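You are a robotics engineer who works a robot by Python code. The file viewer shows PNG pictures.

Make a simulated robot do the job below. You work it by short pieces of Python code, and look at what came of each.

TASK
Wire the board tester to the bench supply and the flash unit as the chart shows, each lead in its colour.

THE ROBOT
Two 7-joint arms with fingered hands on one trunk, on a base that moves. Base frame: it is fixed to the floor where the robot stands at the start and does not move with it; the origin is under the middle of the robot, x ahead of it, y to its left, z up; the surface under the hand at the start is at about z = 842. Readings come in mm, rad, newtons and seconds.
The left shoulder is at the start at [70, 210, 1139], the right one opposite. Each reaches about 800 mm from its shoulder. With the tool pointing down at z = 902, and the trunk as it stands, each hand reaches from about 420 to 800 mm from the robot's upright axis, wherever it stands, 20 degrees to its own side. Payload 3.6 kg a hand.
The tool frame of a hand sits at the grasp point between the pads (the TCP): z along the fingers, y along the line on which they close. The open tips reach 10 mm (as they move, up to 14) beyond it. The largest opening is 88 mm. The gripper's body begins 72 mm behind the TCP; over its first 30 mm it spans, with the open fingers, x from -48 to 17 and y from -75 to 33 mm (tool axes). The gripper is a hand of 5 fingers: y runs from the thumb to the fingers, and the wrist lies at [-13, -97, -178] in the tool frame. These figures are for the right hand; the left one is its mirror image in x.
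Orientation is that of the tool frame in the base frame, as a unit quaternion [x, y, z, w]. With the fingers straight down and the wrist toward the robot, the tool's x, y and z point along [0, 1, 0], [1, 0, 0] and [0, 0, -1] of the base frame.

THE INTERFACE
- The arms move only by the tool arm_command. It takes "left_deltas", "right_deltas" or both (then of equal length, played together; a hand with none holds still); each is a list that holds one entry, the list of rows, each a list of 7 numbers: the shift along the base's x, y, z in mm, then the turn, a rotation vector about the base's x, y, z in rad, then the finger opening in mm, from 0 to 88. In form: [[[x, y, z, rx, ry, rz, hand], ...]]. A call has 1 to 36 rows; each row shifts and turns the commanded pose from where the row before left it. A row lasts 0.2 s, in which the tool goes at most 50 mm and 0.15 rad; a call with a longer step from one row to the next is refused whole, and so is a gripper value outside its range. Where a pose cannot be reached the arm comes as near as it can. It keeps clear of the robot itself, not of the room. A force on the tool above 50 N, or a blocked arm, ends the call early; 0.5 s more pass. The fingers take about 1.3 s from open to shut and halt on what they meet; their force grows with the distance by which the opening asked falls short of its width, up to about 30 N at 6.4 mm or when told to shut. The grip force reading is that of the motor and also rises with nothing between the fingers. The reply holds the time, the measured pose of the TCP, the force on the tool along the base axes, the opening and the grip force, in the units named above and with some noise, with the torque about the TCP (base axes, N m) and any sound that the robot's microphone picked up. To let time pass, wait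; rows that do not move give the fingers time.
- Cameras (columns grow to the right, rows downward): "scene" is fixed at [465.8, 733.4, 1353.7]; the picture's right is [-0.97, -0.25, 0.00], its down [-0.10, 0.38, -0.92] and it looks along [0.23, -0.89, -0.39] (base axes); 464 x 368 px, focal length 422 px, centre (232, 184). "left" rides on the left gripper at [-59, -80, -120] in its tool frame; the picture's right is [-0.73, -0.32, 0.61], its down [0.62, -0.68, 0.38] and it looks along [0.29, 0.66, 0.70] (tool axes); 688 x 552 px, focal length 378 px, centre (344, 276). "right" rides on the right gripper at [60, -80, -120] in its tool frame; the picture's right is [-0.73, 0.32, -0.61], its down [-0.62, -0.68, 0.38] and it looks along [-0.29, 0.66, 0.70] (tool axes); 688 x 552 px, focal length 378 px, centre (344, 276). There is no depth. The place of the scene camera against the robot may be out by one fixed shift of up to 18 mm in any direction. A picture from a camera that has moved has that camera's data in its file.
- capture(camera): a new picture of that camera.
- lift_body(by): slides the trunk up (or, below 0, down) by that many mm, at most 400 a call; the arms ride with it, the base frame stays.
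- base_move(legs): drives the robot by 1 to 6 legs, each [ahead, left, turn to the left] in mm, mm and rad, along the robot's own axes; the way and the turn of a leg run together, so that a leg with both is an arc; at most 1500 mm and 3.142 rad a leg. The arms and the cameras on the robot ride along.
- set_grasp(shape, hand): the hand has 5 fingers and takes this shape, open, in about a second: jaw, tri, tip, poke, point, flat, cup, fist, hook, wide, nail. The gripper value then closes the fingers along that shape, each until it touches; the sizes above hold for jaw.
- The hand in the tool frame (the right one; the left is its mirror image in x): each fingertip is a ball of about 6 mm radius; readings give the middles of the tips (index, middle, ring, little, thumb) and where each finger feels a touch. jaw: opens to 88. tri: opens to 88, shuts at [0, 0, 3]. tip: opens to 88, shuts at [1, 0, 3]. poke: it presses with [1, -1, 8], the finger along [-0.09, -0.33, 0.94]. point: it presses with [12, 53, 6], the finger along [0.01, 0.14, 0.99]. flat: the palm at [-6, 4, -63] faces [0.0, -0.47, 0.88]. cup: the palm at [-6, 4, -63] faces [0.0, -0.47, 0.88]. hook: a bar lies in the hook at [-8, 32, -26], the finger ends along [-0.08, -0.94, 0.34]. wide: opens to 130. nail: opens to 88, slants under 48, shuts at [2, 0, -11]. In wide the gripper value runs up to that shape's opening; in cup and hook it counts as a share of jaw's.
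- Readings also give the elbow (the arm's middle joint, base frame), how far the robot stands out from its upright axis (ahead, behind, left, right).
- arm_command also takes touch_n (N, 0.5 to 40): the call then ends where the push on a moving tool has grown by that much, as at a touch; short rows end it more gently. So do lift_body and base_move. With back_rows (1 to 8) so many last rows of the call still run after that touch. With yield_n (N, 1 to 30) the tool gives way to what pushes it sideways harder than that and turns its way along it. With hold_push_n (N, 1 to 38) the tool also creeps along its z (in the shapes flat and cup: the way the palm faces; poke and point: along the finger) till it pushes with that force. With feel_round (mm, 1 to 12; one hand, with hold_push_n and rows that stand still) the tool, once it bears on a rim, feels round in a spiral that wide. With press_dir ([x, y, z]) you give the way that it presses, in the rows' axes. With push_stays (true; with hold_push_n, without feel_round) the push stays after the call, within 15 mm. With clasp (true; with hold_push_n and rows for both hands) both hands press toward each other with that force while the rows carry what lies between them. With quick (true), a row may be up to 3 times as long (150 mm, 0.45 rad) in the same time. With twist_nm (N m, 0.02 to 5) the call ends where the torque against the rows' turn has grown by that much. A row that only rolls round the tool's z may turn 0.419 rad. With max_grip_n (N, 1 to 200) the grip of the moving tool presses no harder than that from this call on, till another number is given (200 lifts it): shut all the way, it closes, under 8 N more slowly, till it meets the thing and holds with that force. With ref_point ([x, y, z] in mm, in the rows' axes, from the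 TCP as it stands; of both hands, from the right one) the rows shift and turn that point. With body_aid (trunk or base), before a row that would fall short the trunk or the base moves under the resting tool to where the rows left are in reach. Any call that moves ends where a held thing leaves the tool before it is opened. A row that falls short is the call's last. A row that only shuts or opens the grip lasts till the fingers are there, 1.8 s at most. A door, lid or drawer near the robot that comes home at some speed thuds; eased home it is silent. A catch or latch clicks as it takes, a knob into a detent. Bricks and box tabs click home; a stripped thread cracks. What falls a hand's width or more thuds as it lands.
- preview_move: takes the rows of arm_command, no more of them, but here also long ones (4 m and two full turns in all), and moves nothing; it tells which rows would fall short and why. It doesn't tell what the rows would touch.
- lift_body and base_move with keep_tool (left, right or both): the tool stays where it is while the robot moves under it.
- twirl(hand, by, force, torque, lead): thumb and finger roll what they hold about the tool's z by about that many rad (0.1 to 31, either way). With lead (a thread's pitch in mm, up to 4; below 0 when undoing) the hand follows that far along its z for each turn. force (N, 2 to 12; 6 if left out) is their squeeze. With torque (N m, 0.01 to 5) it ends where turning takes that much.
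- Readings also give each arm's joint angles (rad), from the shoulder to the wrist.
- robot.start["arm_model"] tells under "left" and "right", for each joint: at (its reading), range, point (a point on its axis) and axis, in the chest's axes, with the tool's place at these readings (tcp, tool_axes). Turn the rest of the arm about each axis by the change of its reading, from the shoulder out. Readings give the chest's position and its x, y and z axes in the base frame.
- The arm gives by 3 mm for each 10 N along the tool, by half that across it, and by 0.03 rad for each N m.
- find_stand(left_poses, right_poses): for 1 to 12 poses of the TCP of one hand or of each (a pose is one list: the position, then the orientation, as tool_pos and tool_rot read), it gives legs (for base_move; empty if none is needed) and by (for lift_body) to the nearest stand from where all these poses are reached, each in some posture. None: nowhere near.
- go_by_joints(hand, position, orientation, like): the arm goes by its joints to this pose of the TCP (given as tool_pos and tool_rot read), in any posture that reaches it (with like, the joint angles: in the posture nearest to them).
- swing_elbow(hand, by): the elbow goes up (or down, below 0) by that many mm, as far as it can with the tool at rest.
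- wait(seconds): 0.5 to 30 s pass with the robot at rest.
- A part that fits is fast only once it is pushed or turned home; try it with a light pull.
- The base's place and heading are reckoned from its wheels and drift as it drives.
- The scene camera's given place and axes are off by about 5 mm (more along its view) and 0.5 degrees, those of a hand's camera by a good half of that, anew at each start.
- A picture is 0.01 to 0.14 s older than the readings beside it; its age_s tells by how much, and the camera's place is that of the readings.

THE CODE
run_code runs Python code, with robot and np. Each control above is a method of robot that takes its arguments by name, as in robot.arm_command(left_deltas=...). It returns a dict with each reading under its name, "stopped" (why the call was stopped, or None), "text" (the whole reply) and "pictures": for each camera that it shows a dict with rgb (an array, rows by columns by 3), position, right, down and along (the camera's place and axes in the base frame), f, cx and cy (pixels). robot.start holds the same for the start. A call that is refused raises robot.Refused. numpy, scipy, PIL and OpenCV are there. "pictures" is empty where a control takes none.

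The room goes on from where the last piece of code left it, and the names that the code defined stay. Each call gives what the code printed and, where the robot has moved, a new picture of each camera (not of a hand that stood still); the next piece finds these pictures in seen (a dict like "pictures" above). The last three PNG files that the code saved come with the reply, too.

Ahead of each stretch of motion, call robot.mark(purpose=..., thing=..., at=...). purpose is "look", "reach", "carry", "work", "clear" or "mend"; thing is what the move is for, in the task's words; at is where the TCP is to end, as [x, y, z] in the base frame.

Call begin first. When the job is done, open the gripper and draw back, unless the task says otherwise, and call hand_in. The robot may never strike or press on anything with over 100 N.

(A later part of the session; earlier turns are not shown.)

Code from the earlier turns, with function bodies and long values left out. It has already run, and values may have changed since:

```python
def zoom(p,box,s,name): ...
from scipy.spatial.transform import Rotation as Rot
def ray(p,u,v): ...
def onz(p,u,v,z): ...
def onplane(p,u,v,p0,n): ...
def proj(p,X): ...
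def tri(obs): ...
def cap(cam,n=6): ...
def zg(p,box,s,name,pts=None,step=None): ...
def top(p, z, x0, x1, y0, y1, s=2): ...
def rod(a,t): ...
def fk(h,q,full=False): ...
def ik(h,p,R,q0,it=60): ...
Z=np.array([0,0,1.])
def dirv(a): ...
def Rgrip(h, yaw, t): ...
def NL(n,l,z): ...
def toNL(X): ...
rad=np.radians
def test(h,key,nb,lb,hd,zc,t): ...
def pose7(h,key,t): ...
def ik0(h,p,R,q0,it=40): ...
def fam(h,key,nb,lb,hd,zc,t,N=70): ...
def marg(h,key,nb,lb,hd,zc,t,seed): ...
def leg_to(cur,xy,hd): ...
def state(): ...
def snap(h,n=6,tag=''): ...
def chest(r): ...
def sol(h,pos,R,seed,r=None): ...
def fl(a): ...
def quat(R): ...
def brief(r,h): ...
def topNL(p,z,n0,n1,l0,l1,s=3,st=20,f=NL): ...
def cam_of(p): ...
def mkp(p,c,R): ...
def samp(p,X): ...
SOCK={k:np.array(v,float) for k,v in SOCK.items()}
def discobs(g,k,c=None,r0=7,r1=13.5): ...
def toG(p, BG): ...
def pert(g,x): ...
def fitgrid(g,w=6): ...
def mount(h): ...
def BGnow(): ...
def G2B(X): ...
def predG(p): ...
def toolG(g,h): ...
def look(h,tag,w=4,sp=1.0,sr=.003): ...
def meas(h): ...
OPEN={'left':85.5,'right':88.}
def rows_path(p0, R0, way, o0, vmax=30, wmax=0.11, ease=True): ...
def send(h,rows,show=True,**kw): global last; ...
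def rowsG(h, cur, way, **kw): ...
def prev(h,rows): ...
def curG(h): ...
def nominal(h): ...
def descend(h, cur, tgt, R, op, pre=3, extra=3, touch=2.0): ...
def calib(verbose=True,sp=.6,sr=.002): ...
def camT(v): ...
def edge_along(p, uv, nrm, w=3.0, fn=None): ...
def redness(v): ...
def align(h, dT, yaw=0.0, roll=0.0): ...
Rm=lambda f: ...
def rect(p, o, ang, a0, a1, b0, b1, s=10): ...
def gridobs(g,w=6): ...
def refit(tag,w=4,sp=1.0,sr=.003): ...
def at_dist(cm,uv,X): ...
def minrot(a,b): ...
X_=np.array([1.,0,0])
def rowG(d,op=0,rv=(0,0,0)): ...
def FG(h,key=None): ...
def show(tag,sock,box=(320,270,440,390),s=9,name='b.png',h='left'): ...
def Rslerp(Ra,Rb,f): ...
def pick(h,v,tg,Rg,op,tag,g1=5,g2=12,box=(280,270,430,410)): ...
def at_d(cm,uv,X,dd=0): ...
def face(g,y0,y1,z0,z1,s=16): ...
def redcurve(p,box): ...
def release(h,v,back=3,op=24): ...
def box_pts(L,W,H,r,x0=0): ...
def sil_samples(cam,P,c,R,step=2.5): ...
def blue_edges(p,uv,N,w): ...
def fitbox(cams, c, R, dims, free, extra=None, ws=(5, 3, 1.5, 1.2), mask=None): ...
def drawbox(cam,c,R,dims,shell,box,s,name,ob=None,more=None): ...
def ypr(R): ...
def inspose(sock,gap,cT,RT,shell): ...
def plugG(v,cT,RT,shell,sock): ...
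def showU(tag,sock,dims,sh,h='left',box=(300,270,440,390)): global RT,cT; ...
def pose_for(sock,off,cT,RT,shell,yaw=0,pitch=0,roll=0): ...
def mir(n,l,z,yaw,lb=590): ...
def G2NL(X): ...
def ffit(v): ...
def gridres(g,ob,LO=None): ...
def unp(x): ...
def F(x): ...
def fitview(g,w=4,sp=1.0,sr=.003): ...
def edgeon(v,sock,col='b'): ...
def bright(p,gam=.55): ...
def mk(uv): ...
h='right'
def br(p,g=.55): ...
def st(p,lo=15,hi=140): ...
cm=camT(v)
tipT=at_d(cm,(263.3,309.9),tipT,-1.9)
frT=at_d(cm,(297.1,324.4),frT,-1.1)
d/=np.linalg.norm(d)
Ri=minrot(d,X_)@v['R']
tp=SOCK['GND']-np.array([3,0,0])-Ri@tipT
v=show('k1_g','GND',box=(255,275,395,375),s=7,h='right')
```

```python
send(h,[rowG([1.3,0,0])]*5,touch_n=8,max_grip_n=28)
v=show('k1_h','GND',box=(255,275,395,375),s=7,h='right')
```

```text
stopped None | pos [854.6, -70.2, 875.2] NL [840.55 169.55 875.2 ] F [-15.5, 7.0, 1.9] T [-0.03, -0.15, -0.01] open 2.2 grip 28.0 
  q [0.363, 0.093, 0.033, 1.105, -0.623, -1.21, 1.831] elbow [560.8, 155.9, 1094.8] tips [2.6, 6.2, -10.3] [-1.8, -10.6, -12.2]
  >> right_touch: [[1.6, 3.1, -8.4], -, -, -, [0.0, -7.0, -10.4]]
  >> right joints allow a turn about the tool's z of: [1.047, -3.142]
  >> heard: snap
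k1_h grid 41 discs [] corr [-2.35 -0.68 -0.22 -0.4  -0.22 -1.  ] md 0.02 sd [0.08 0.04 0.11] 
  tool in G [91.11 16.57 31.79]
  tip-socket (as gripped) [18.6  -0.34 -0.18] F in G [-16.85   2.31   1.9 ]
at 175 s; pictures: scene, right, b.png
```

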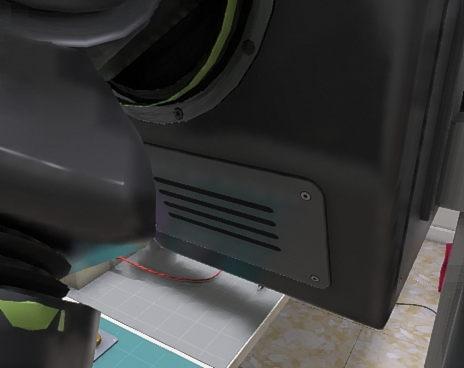

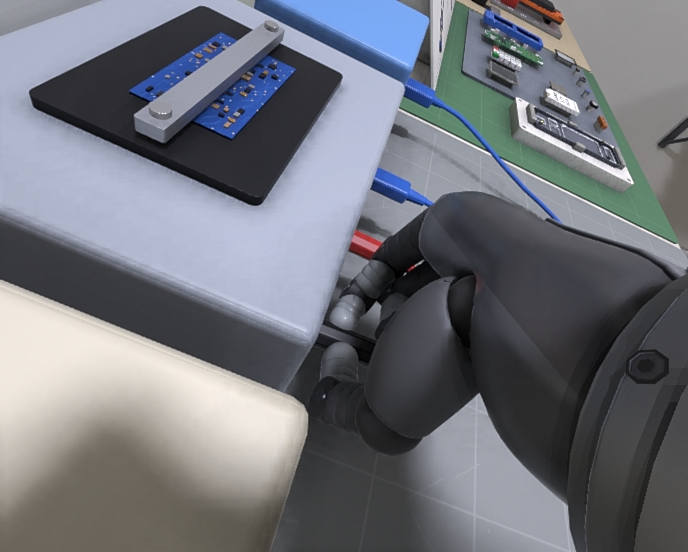

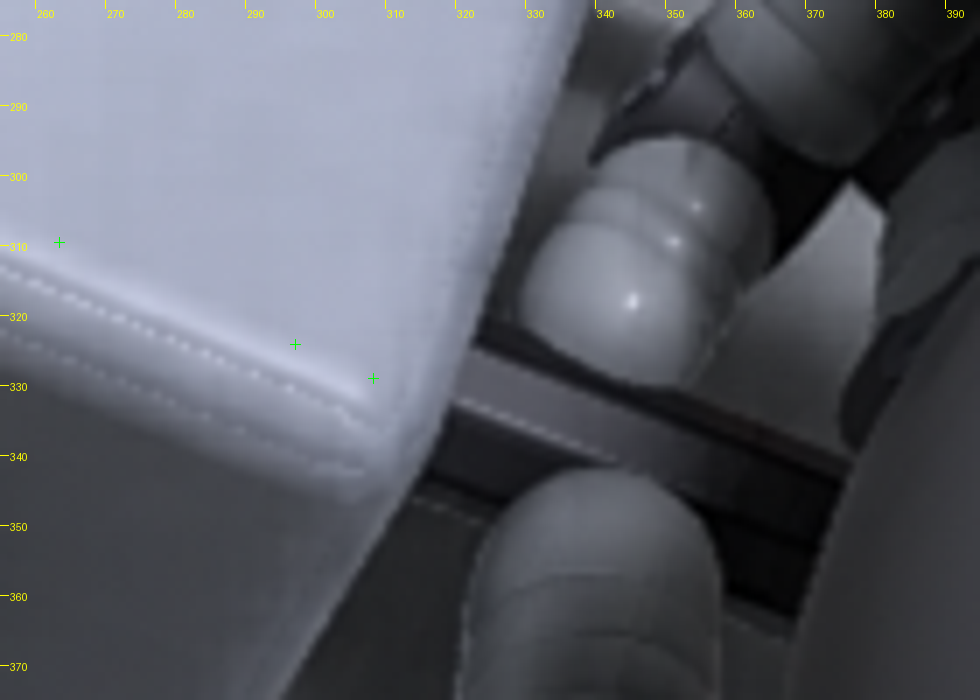

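```python
t0,R0=v['t'].copy(),v['R'].copy()
Rg=Rgrip('right',rad(88),rad(24))
pin=np.array([-198,38,7.5]);tg=pin-Rg@np.array([1.8,-.2,-11.2])
t1=t0+np.array([-4,0,0.])
way=[(t1+np.array([-12,0,26.]),R0,24),(t1+np.array([-80,5,55.]),Rslerp(R0,Rg,.25),24),(tg+np.array([0,-8,62.]),Rg,24)]
OPEN['right']=24
rows=rowsG(h,(t1,R0),way)
Ri=Rgrip('right',0,rad(22));tp=SOCK['COM']-np.array([10,0,0.])-Ri@np.array([17.2,-4.7,-4.5])
r2=rowsG(h,way[-1][:2],[(tg,Rg,24)],vmax=45,ease=False)+rowsG(h,(tg,Rg),[(tg+Z*40,Rg,0),(tp,Ri,0)],vmax=45,wmax=.14,ease=False)
OPEN['right']=0
print(len(rows),len(r2));prev(h,rows+r2)
```

```text
17 25
Traceback (most recent call last):
  File "code100", line 11, in <module>
    print(len(rows),len(r2));prev(h,rows+r2)
                             ~~~~^^^^^^^^^^^
  File "code18", line 68, in prev
    r=robot.preview_move(**{h+'_deltas':[rows]});print('preview:',r['text'][:600]);return r
Refused: the rows must be a list of 1 to 36 entries
at 175 s; pictures: none, as the robot has not moved
```

```python
def merge(rows,k):
    out=[]
    for i in range(0,len(rows),k):
        a=np.array(rows[i:i+k]);R=Rot.identity()
        for r in a: R=Rot.from_rotvec(r[3:6])*R
        out.append(fl(np.r_[a[:,:3].sum(0),R.as_rotvec(),a[-1,6]]))
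    return out
_=prev(h,rows+merge(r2,2))
```

```text
preview: every row is in reach
right fingertips at the last pose, as now bent (base frame): [[873.0, 7.0, 884.0], [852.0, 21.0, 916.0], [838.0, 27.0, 917.0], [828.0, 31.0, 917.0], [873.0, 24.0, 884.0]]
at 175 s; pictures: scene
```

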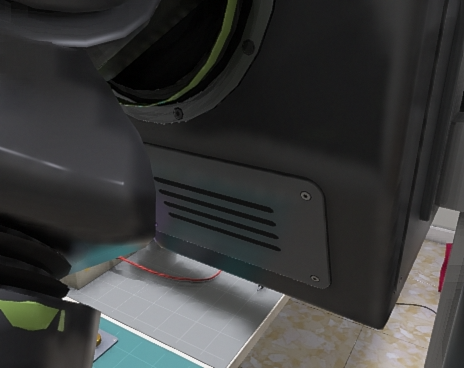

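```python
robot.mark(purpose='clear',thing='black plug in GND',at=fl(G2B(way[0][0])))
cur=release(h,v,back=4,op=24)
robot.mark(purpose='reach',thing='black lead, plug for COM',at=fl(G2B(way[-1][0])))
send(h,rowsG(h,(t1,R0),way))
v=look(h,'k2_a')
topNL(v['gp'],5,-240,-150,-10,100,s=9,st=10,f=None).save('a.png')
```

```text
stopped None | pos [856.9, -70.1, 875.2] NL [842.73 170.28 875.2 ] F [0.1, -1.2, -1.3] T [-0.01, 0.03, -0.02] open 23.2 grip 0.0 
  q [0.361, 0.093, 0.035, 1.112, -0.623, -1.21, 1.827] elbow [560.1, 158.8, 1094.5] tips [2.1, 18.3, -9.6] [1.4, -18.5, -11.2]
  >> left_mean force: [0.04, -0.1, -0.07]
  >> right_mean force: [-0.21, -0.13, -0.18]
  >> right joints allow a turn about the tool's z of: [1.047, -3.142]
stopped None | pos [590.1, 25.2, 901.0] NL [559.97 187.86 901.  ] F [0.3, -0.5, -0.8] T [0.01, 0.0, -0.02] open 23.2 grip 0.1 
  q [-0.939, 1.271, -0.073, 1.878, 0.826, 0.035, 0.675] elbow [294.3, -31.3, 1287.9] tips [2.1, 18.3, -9.6] [1.4, -18.5, -11.2]
  >> right joints allow a turn about the tool's z of: [1.222, -5.061]
k2_a grid 161 discs ['12V', '4.2V', 'COM', 'GND', 'BAT', 'PC'] corr [-0.77 -0.66 -0.85  1.02  0.64 -0.46] md 0.03 sd [0.02 0.03 0.02] 
  tool in G [-187.6    32.88   58.24]
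at 182 s; pictures: scene, right, a.png
```

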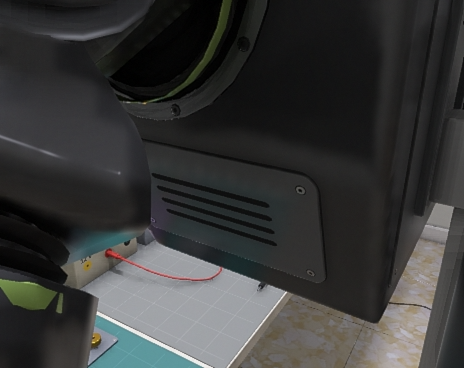

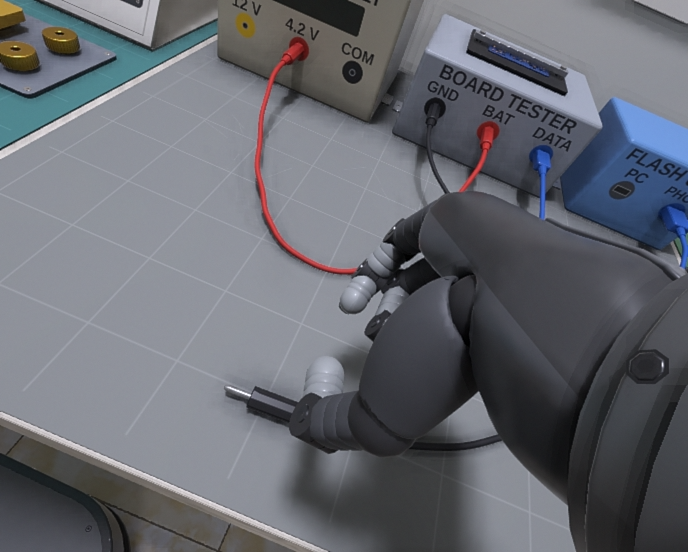

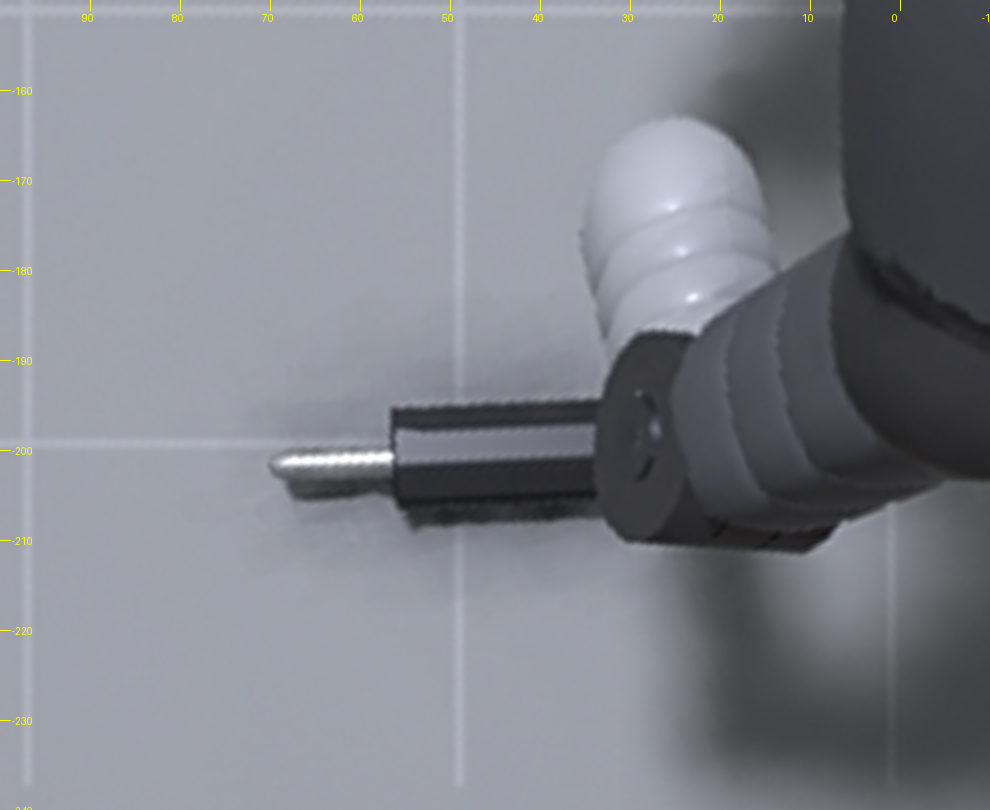

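```python
yaw=rad(92.6);Rg=Rgrip('right',yaw,rad(25))
fr=np.array([-200.9,56.2,4.9]);pin=fr-16*dirv(yaw);pin[2]=7.5
tg=pin-Rg@np.array([1.8,-.2,-11.2])
robot.mark(purpose='reach',thing='black lead, plug for COM',at=fl(G2B(tg)))
send(h,rowsG(h,(v['t'],v['R']),[(tg+Z*18,Rg,24)],vmax=20))
v=look(h,'k2_b');print(v['t']-tg)
assert np.linalg.norm((v['t']-tg)[:2])<3.5
va=pick(h,v,tg,Rg,24,'k2_c',box=(240,260,390,400))
zg(st(va['p']),(255,295,380,372),9,'b.png')
```

```text
stopped None | pos [580.3, 39.7, 857.4] NL [546.53 199.07 857.4 ] F [0.3, -0.6, -0.9] T [0.0, 0.02, -0.02] open 23.2 grip 0.0 
  q [-0.525, 1.274, -0.59, 1.712, 0.71, 0.176, 0.766] elbow [316.6, -34.0, 1267.3] tips [2.1, 18.3, -9.6] [1.4, -18.5, -11.2]
  >> right joints allow a turn about the tool's z of: [1.396, -5.061]
k2_b grid 174 discs ['COM', 'GND', 'BAT'] corr [ 0.24  1.48  0.29  0.34  0.85 -1.75] md 0.03 sd [0.02 0.03 0.04] 
  tool in G [-200.68   44.03   14.33]
[-0.57  0.7  17.74]
stopped stopped in row 11 (right hand): the force on the tool changed by as much as was asked; the commanded pose now lies on the row's line, as far along as the tool got | pos [579.9, 39.5, 837.7] NL [546.2  198.77 837.7 ] F [-0.3, 0.4, -0.6] T [-0.02, -0.02, 0.01] open 23.3 grip 0.0 
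  q [-0.429, 1.229, -0.684, 1.639, 0.656, 0.192, 0.794] elbow [323.7, -30.2, 1250.2] tips [2.1, 18.3, -9.6] [1.6, -18.8, -11.5]
  >> right_touch: [[-1.9, 14.0, -5.2], -, -, -, -]
  >> right joints allow a turn about the tool's z of: [1.571, -4.887]
  >> stopped in row 11 (right hand): the force on the tool changed by as much as was asked; the commanded pose now lies on the row's line, as far along as the tool got
stopped None | pos [579.8, 39.8, 837.5] NL [546.02 199.03 837.5 ] F [-0.2, -1.2, 3.5] T [0.0, 0.04, -0.01] open 24.2 grip 0.2 
  q [-0.431, 1.227, -0.682, 1.639, 0.656, 0.19, 0.792] elbow [326.9, -29.8, 1248.3] tips [2.5, 18.2, -11.1] [1.6, -17.9, -12.0]
  >> left_mean force: [-0.02, 0.29, -0.08]
  >> right_mean force: [-0.3, 0.01, 1.24]
  >> right_touch: [[-1.6, 14.7, -4.8], -, -, -, [-1.8, -19.3, -5.0]]
  >> right joints allow a turn about the tool's z of: [1.571, -4.887]
stopped None | pos [580.1, 39.8, 837.6] NL [546.31 199.11 837.6 ] F [0.7, 0.0, 2.2] T [0.0, 0.05, 0.01] open 7.3 grip 5.3 
  q [-0.429, 1.227, -0.684, 1.639, 0.656, 0.192, 0.794] elbow [324.7, -29.3, 1250.3] tips [2.9, 8.4, -9.8] [2.1, -12.4, -10.4]
  >> left_mean force: [0.29, -0.08, 0.23]
  >> right_mean force: [-0.23, -0.12, 1.86]
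  >> right_touch: [[1.4, 4.8, -8.6], -, -, -, [1.1, -8.7, -8.0]]
  >> right joints allow a turn about the tool's z of: [1.571, -4.887]
stopped None | pos [580.9, 39.4, 837.1] NL [547.19 198.95 837.1 ] F [-1.8, -0.8, 3.6] T [-0.01, -0.01, 0.06] open 6.9 grip 10.5 
  q [-0.424, 1.223, -0.688, 1.634, 0.653, 0.192, 0.796] elbow [323.5, -29.6, 1246.6] tips [3.7, 6.9, -11.0] [2.2, -12.6, -12.6]
  >> left_mean force: [-0.36, -0.22, 0.05]
  >> right_mean force: [-0.37, -0.6, 1.78]
  >> right_touch: [[2.5, 3.2, -11.3], -, -, -, [1.7, -9.7, -8.5]]
  >> right joints allow a turn about the tool's z of: [1.571, -4.887]
k2_c grid 175 discs ['GND', 'BAT'] corr [ 0.05  0.59 -0.62 -0.81 -0.49 -1.65] md 0.04 sd [0.02 0.03 0.03] 
  tool in G [-200.57   43.65   -5.68]
at 189 s; pictures: scene, right, a.png, b.png
```

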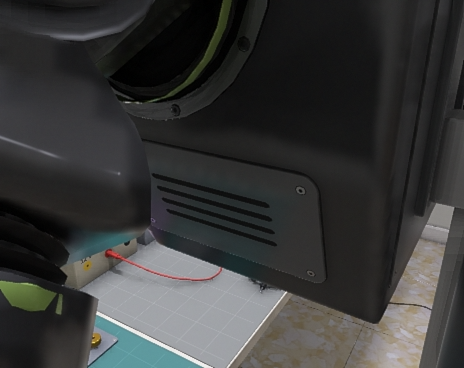

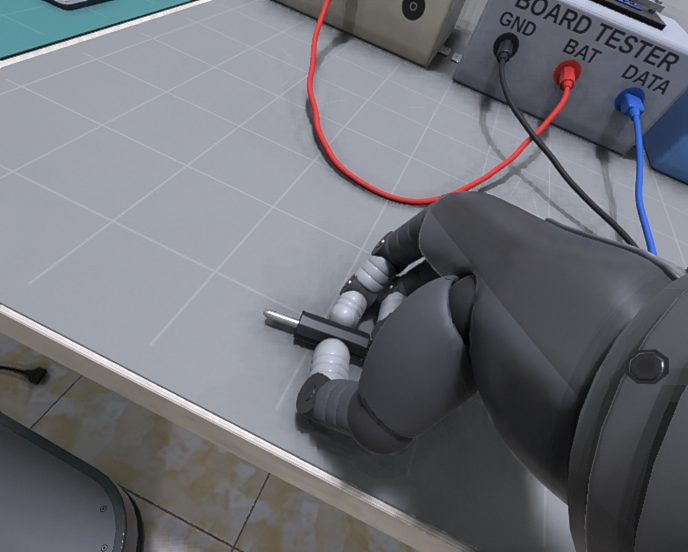

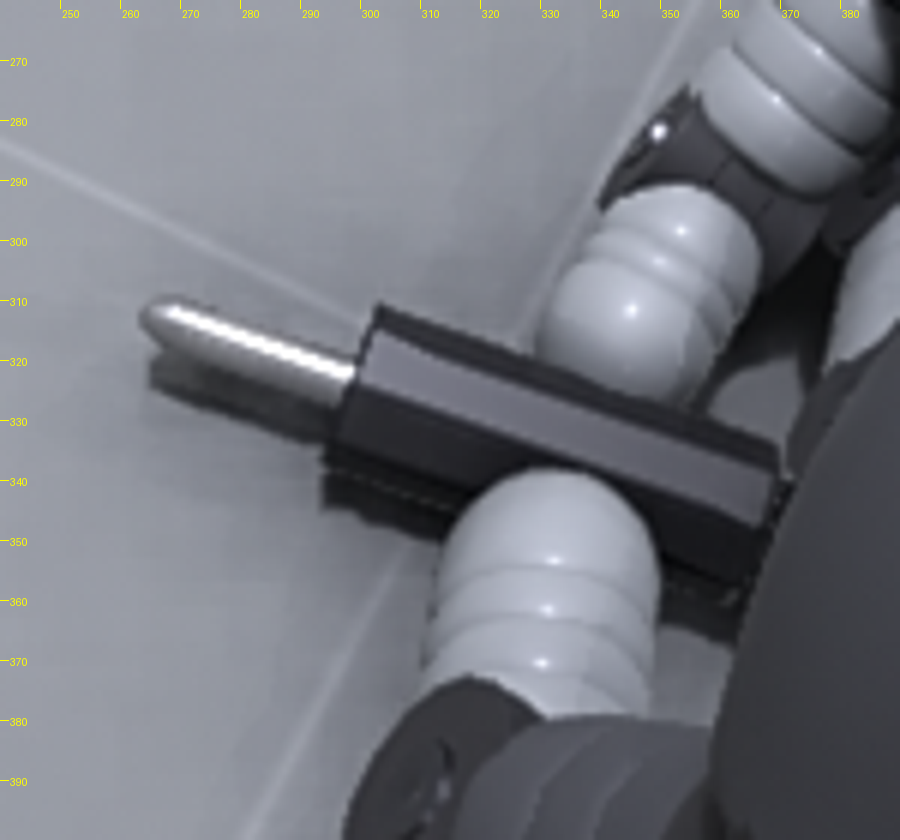

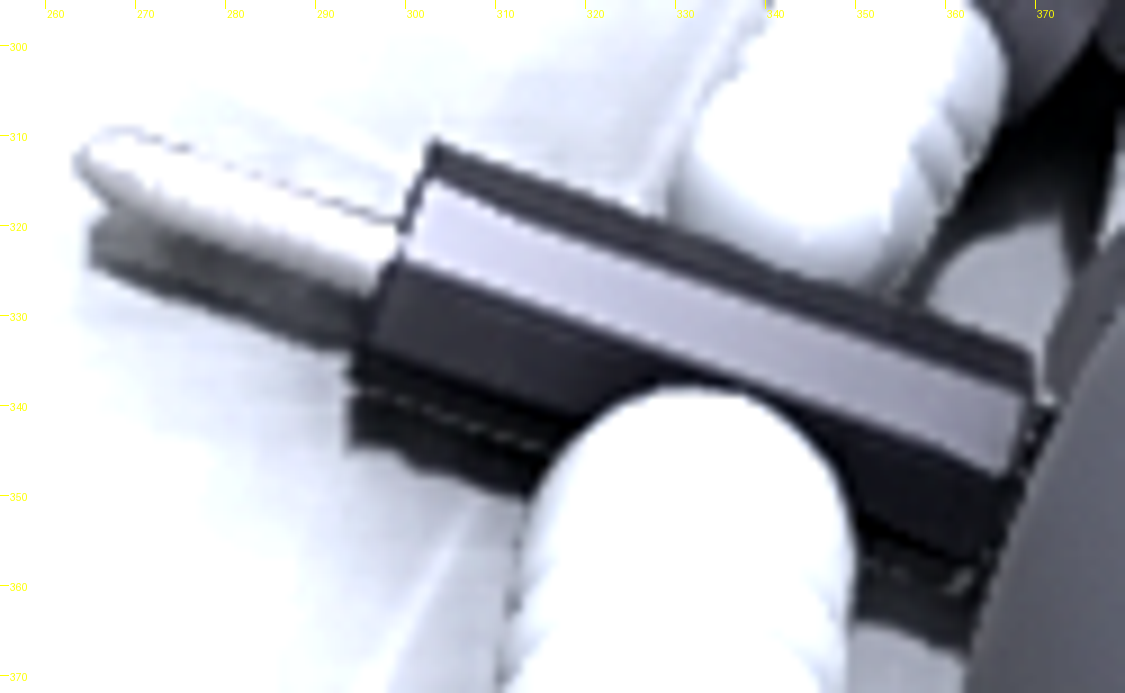

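```python
gc=va['gp']
T_=onz(gc,263.1,312.0,4.9);F_=onz(gc,298.2,324.0,4.9);print(T_,F_)
tipT=va['R'].T@(T_-va['t']);frT=va['R'].T@(F_-va['t']);print(tipT,frT,np.linalg.norm(tipT-frT))
Ri=align(h,tipT-frT);print(Ri)
tp=SOCK['COM']-np.array([16,0,0])-Ri@tipT
way=[(va['t']+Z*14,va['R'],0),(va['t']+np.array([35,18,44.]),Rslerp(va['R'],Ri,.15),0),(tp+np.array([-45,-3,6.]),Rslerp(va['R'],Ri,.92),0),(tp,Ri,0)]
rows=rowsG(h,(va['t'],va['R']),way,vmax=14,wmax=.09);print(len(rows));r=prev(h,rows)
assert 'every row is in reach' in r['text']
robot.mark(purpose='carry',thing='black lead, plug to COM',at=fl(G2B(tp)))
send(h,rows,max_grip_n=16)
v=show('k2_d','COM',box=(245,280,385,380),s=7,h='right')
zg(st(v['p']),(255,295,380,372),9,'a.png')
```

```text
[-207.43   71.03    4.9 ] [-205.29   56.98    4.9 ]
[29.54 -5.63  2.  ] [16.72 -4.11 -3.93] 14.205573427802541
[[ 0.9  -0.11  0.42]
 [-0.1  -0.99 -0.04]
 [ 0.42  0.   -0.91]]
24
preview: every row is in reach
right fingertips at the last pose, as now bent (base frame): [[840.0, 16.0, 885.0], [821.0, 35.0, 913.0], [808.0, 44.0, 912.0], [799.0, 48.0, 913.0], [845.0, 35.0, 885.0]]
stopped None | pos [844.2, 21.8, 872.4] NL [805.04 255.05 872.4 ] F [-0.6, -0.9, -0.1] T [-0.02, -0.02, 0.02] open 4.7 grip 6.8 
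  q [0.168, -0.03, -0.07, 1.354, -0.756, -1.288, 1.997] elbow [518.3, 212.9, 1072.6] tips [3.6, 5.8, -10.3] [2.2, -11.2, -11.4]
  >> right_touch: [[2.1, 2.7, -8.9], -, -, -, [2.4, -6.6, -9.2]]
  >> right joints allow a turn about the tool's z of: [0.349, -6.283]
k2_d grid 100 discs ['4.2V', 'COM'] corr [-1.64 -0.7  -0.15  0.48  1.44 -0.17] md 0.02 sd [0.03 0.03 0.04] 
  tool in G [ 56.22 101.92  29.85]
  tip-socket (as gripped) [-17.15  -0.81  -1.5 ] F in G [-0.32 -1.03 -0.1 ]
at 195 s; pictures: scene, right, b.png, a.png
```

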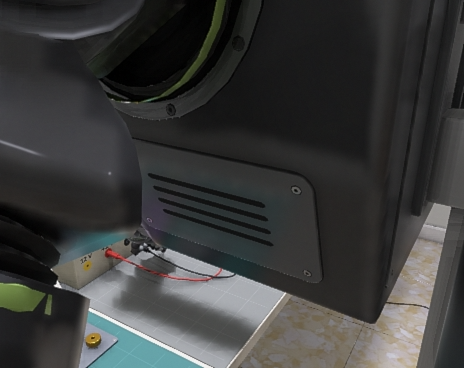

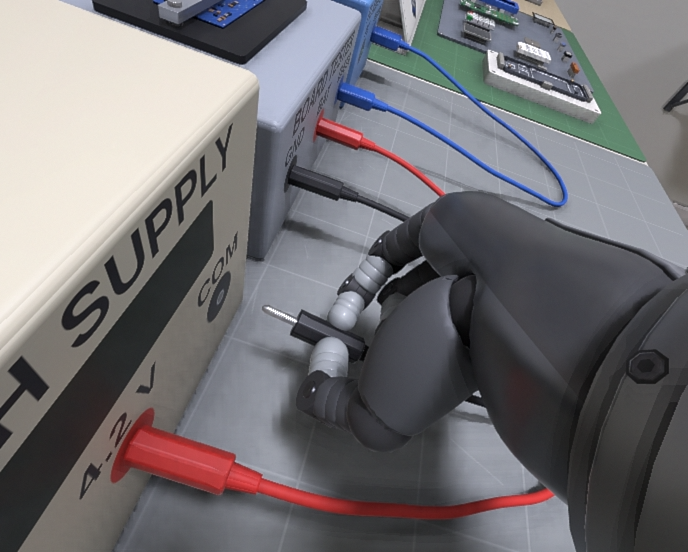

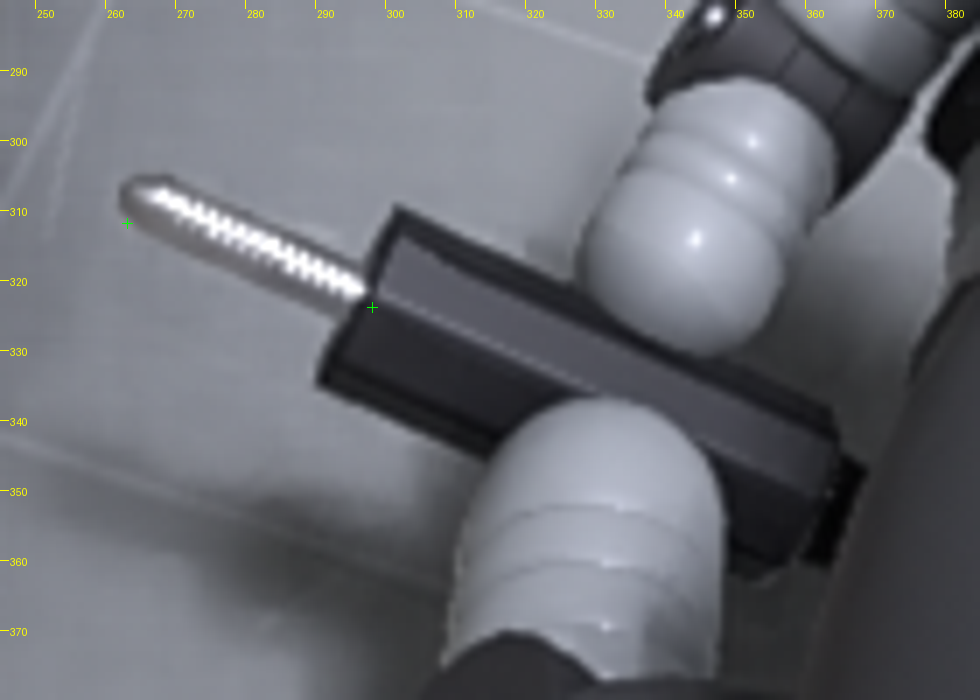

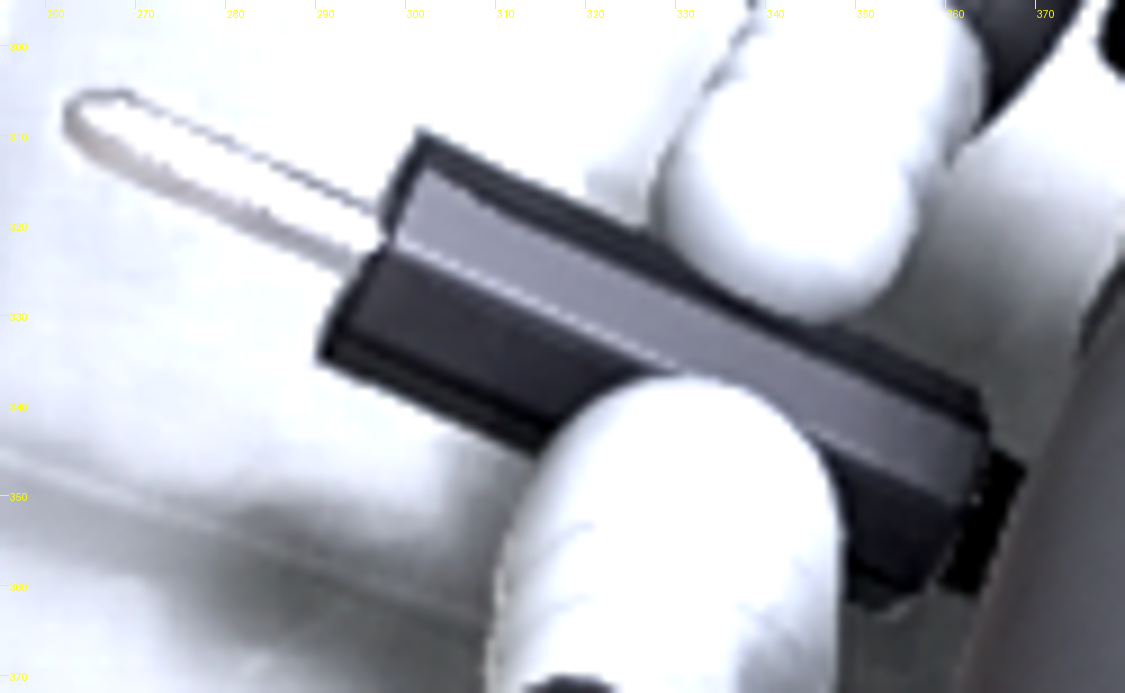

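```python
cm=camT(v)
tipT=at_d(cm,(262.0,307.2),tipT,-1.9);frT=at_d(cm,(296.0,322.1),frT,-1.0);print(tipT,frT,np.linalg.norm(tipT-frT))
d=v['R']@(tipT-frT);d/=np.linalg.norm(d);print('yaw,pitch',np.degrees(np.arctan2(d[1],d[0])),np.degrees(np.arcsin(d[2])))
Ri=minrot(d,X_)@v['R'];print(Ri)
tp=SOCK['COM']-np.array([3,0,0])-Ri@tipT
rows=rowsG(h,(v['t'],v['R']),[(tp,Ri,0)],vmax=6,wmax=.04)
r=prev(h,rows+[rowG([6,0,0])]*5);assert 'every row is in reach' in r['text']
robot.mark(purpose='carry',thing='black lead, plug to COM',at=fl(G2B(tp)))
send(h,rows)
v=show('k2_e','COM',box=(235,275,375,375),s=7,h='right')
```

```text
[31.33 -5.49  0.04] [18.06 -4.45 -4.49] 14.053047346469791
yaw,pitch -1.8134181886165783 6.048315770147167
[[ 0.94 -0.07  0.32]
 [-0.07 -1.   -0.04]
 [ 0.32  0.01 -0.95]]
preview: every row is in reach
right fingertips at the last pose, as now bent (base frame): [[883.0, 5.0, 886.0], [864.0, 21.0, 920.0], [851.0, 28.0, 921.0], [841.0, 33.0, 921.0], [888.0, 21.0, 888.0]]
stopped None | pos [855.4, 18.5, 875.6] NL [816.72 254.99 875.6 ] F [0.2, -0.1, -0.6] T [0.01, 0.02, 0.0] open 4.8 grip 7.5 
  q [0.253, -0.03, -0.063, 1.274, -0.724, -1.344, 1.892] elbow [544.9, 205.8, 1078.5] tips [4.4, 6.2, -10.5] [2.2, -11.2, -11.4]
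  >> right_touch: [[2.3, 2.6, -9.1], -, -, -, [2.8, -7.1, -9.2]]
  >> right joints allow a turn about the tool's z of: [0.349, -6.283]
k2_e grid 76 discs [] corr [-0.36 -1.1   0.05 -0.97  0.1   0.18] md 0.02 sd [0.04 0.05 0.08] 
  tool in G [ 68.89 100.85  32.88]
  tip-socket (as gripped) [-2.61 -1.17  1.04] F in G [ 0.22 -0.04 -0.6 ]
at 196 s; pictures: scene, right, b.png
```

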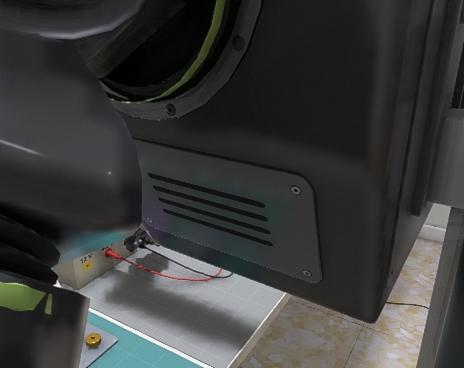

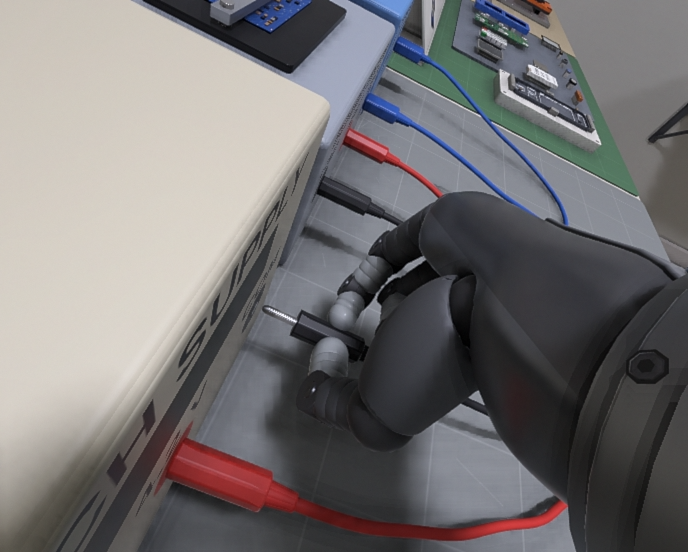

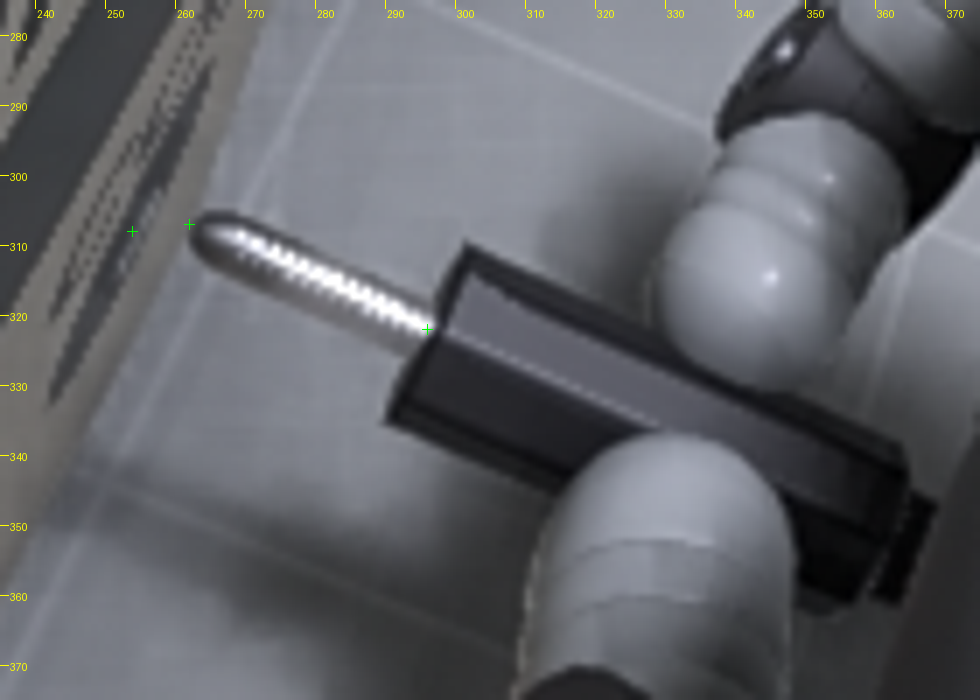

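```python
robot.mark(purpose='work',thing='black plug into COM',at=fl(G2B(v['t']+np.array([17,1.1,-.9]))))
send(h,[rowG([.5,.55,-.45])]*2+[rowG([1.2,0,0])]*7,touch_n=3)
v=show('k2_f','COM',box=(235,275,375,375),s=7,h='right')
```

```text
stopped stopped in row 9 (right hand): the force on the tool changed by as much as was asked; the commanded pose now lies on the row's line, as far along as the tool got | pos [863.9, 16.3, 874.2] NL [825.5  255.23 874.2 ] F [-0.1, -0.5, 1.5] T [-0.02, 0.0, -0.01] open 3.4 grip 12.5 
  q [0.284, -0.035, -0.063, 1.227, -0.728, -1.333, 1.908] elbow [547.7, 202.0, 1083.5] tips [8.9, 6.7, -9.2] [2.2, -11.2, -11.4]
  >> right_touch: [[9.7, 2.6, -5.0], -, -, -, [5.6, -7.4, -7.4]]
  >> right joints allow a turn about the tool's z of: [0.349, -6.283]
  >> stopped in row 9 (right hand): the force on the tool changed by as much as was asked; the commanded pose now lies on the row's line, as far along as the tool got
k2_f grid 55 discs [] corr [-1.8  -1.16 -0.83  0.76  0.43 -1.39] md 0.03 sd [0.06 0.1  0.11] 
  tool in G [ 76.37 101.71  31.26]
  tip-socket (as gripped) [ 4.86 -0.36 -0.54] F in G [ 0.05 -0.51  1.5 ]
at 199 s; pictures: scene, right, b.png
```

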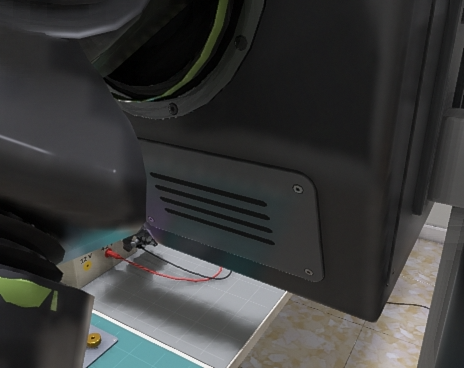

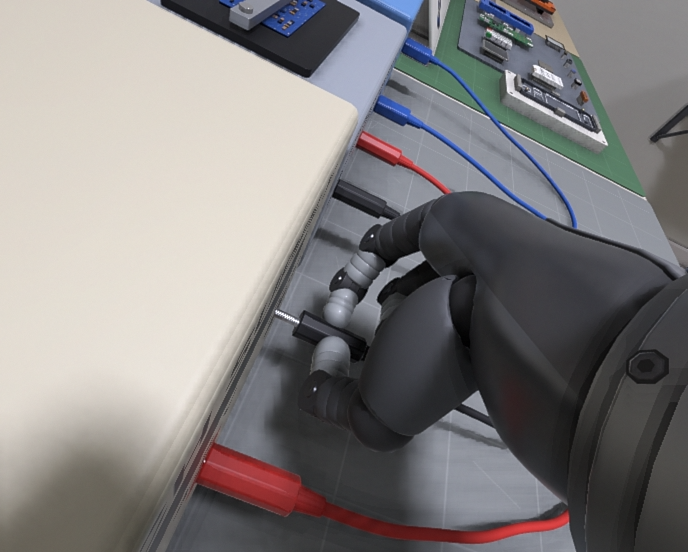

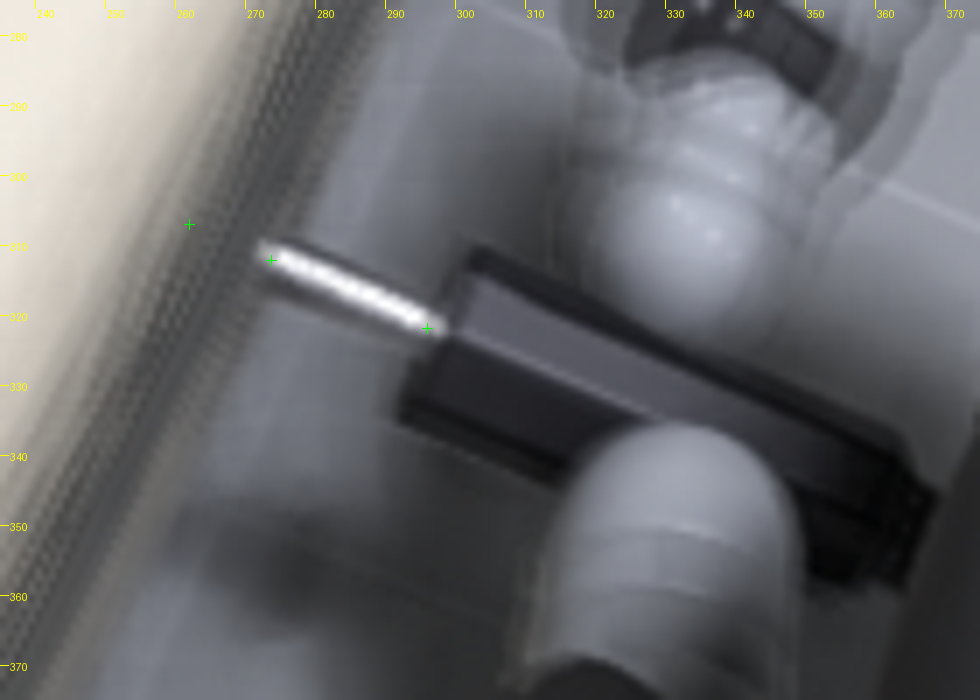

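```python
v=show('k2_f2','COM',box=(235,265,385,385),s=7,h='right')
r=robot.capture(camera='right');print(r['text'])
```

```text
k2_f2 grid 72 discs [] corr [-0.97 -0.84 -0.46  1.06  1.34 -2.76] md 0.03 sd [0.05 0.08 0.11] 
  tool in G [ 76.48 102.96  31.64]
  tip-socket (as gripped) [ 4.97  0.98 -0.2 ] F in G [ 0.05 -0.51  1.5 ]
taken
at 199 s; pictures: b.png
```

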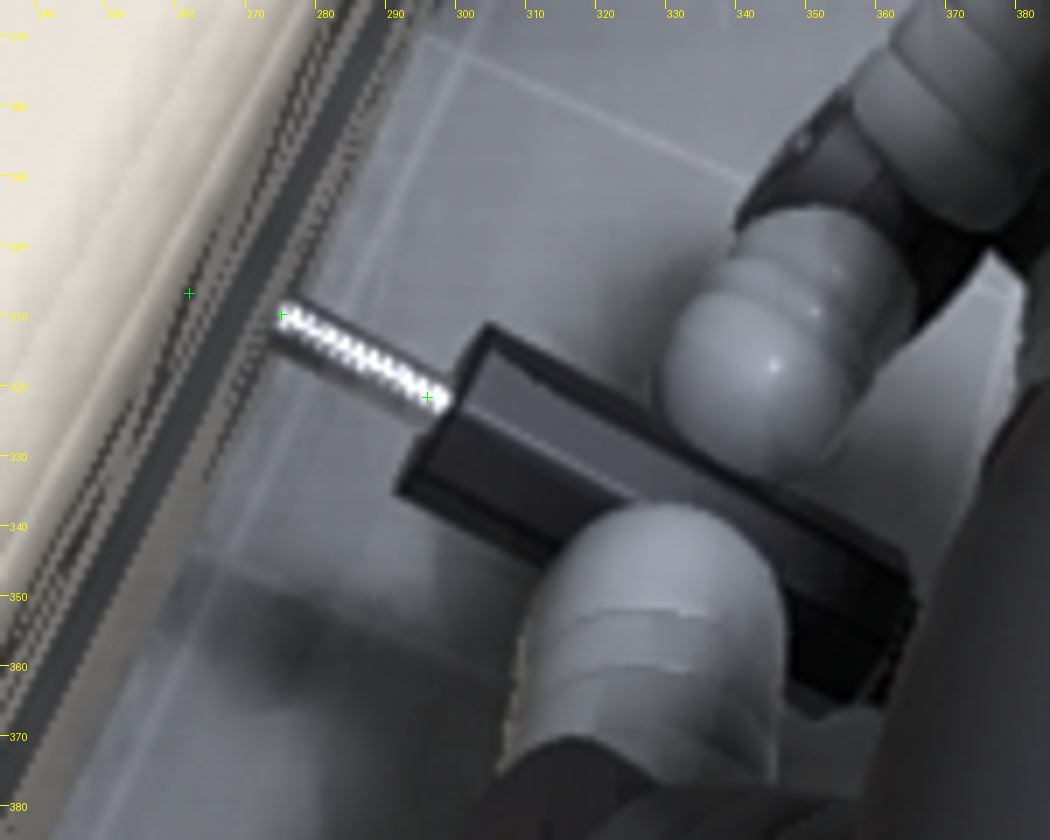

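```python
last=robot.wait(seconds=0.5);brief(last,h);print(FG(h))
v=show('k2_f3','COM',box=(235,265,385,385),s=7,h='right')
zg(st(v['p'],10,120),(265,295,380,375),10,'a.png')
```

```text
stopped None | pos [862.9, 20.0, 875.3] NL [823.51 258.51 875.3 ] F [0.4, 1.8, 0.7] T [-0.02, -0.03, 0.03] open 3.5 grip 7.4 
  q [0.281, -0.035, -0.063, 1.232, -0.728, -1.333, 1.904] elbow [547.7, 202.0, 1083.5] tips [3.0, 6.6, -10.5] [2.9, -11.9, -11.5]
  >> left_mean force: [0.22, -0.05, -0.12]
  >> right_mean force: [0.81, 1.29, 0.27]
  >> right_touch: [[0.7, 3.0, -7.5], -, -, -, [2.9, -7.7, -8.3]]
[0.41 1.47 0.27]
k2_f3 grid 72 discs [] corr [-0.84 -0.78 -0.48  0.78  1.72 -2.92] md 0.02 sd [0.05 0.07 0.1 ] 
  tool in G [ 76.39 102.96  31.76]
  tip-socket (as gripped) [ 4.89  0.97 -0.07] F in G [0.41 1.47 0.27]
at 200 s; pictures: scene, b.png, a.png
```

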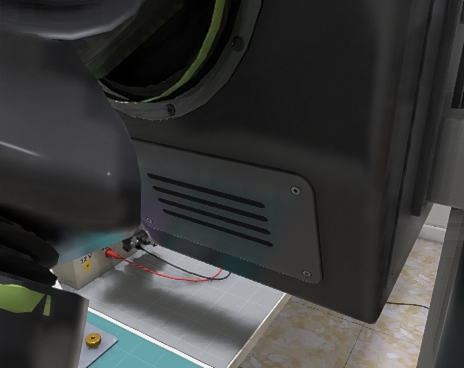

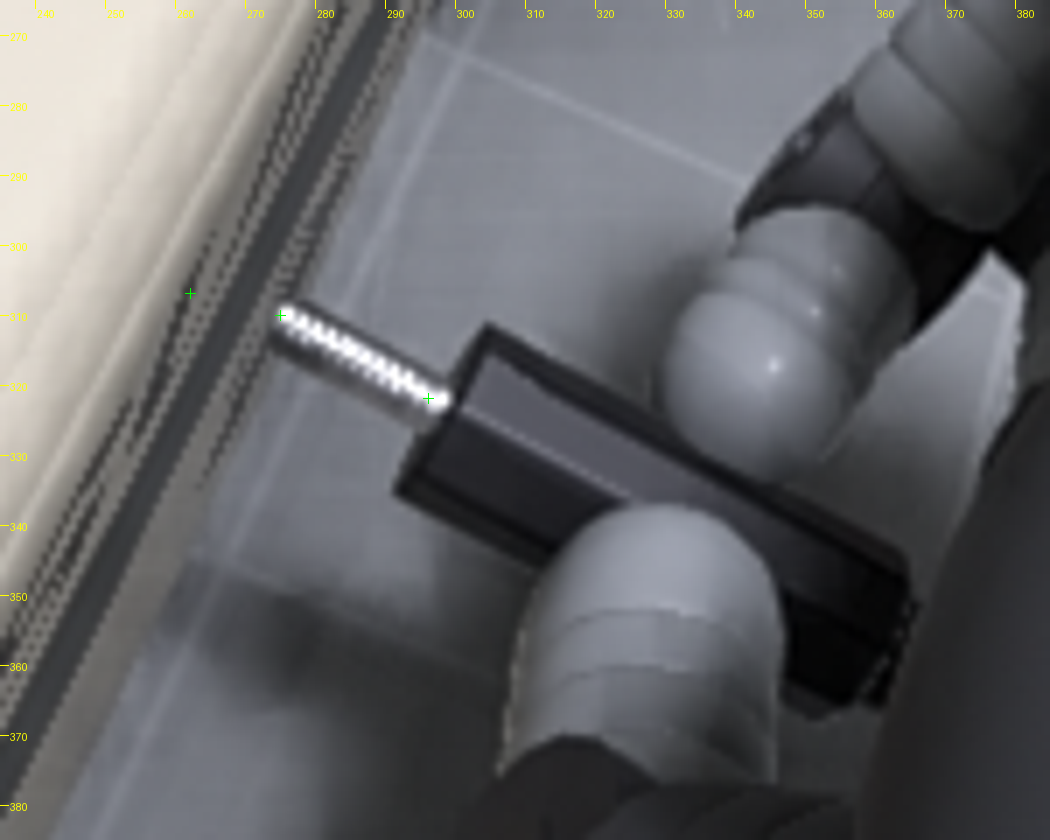

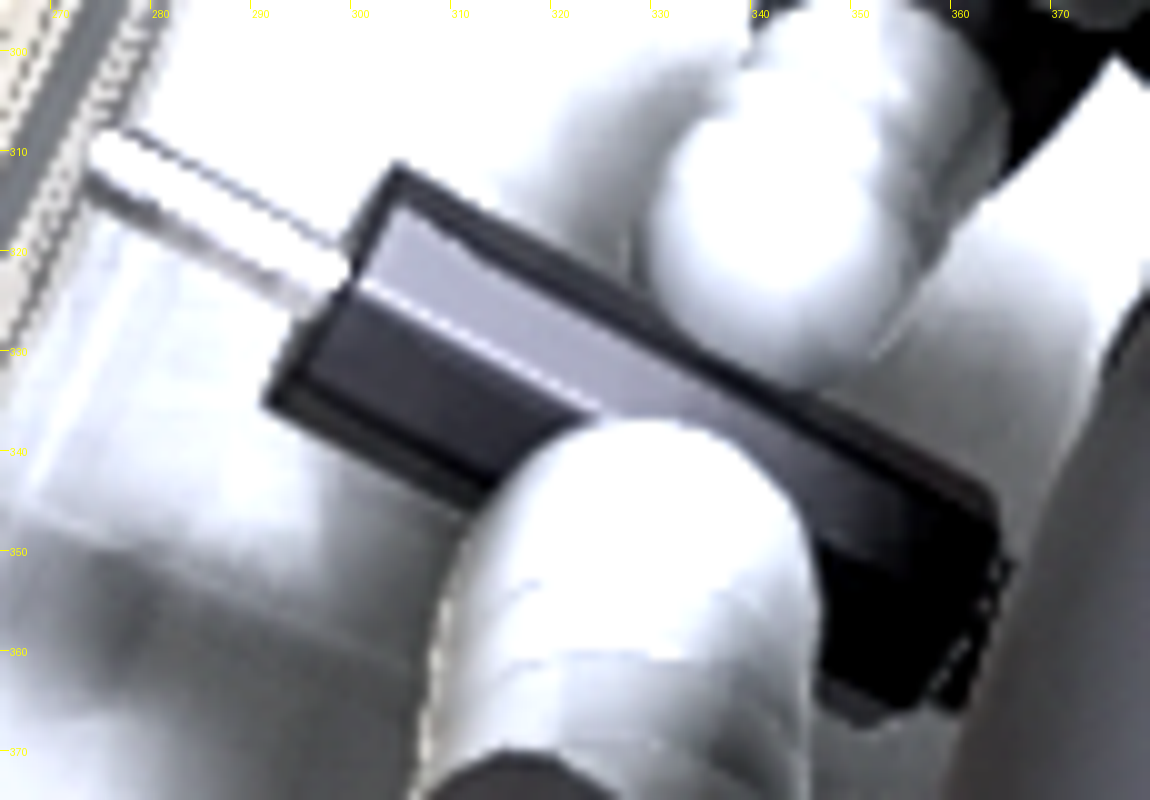

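```python
send(h,[rowG([1.2,-.25,.2])]*3+[rowG([1.4,0,0])]*6,touch_n=17,max_grip_n=26)
v=show('k2_g','COM',box=(255,275,395,385),s=7,h='right')
```

```text
stopped None | pos [871.2, 15.5, 875.7] NL [832.73 256.49 875.7 ] F [-8.7, 3.4, 1.9] T [-0.05, -0.08, 0.08] open 2.8 grip 26.3 
  q [0.318, -0.019, -0.086, 1.182, -0.709, -1.333, 1.925] elbow [558.2, 199.7, 1088.4] tips [3.0, 6.6, -10.5] [1.6, -11.1, -12.7]
  >> right_touch: [[1.0, 3.2, -5.9], -, -, -, [2.1, -7.5, -6.7]]
  >> right joints allow a turn about the tool's z of: [1.745, -6.283]
k2_g grid 72 discs [] corr [-0.09  0.07 -1.28  0.73 -0.05 -1.58] md 0.02 sd [0.05 0.07 0.09] 
  tool in G [ 84.02 102.59  33.17]
  tip-socket (as gripped) [12.5   0.59  1.37] F in G [-9.31  0.79  1.9 ]
at 202 s; pictures: scene, right, b.png
```

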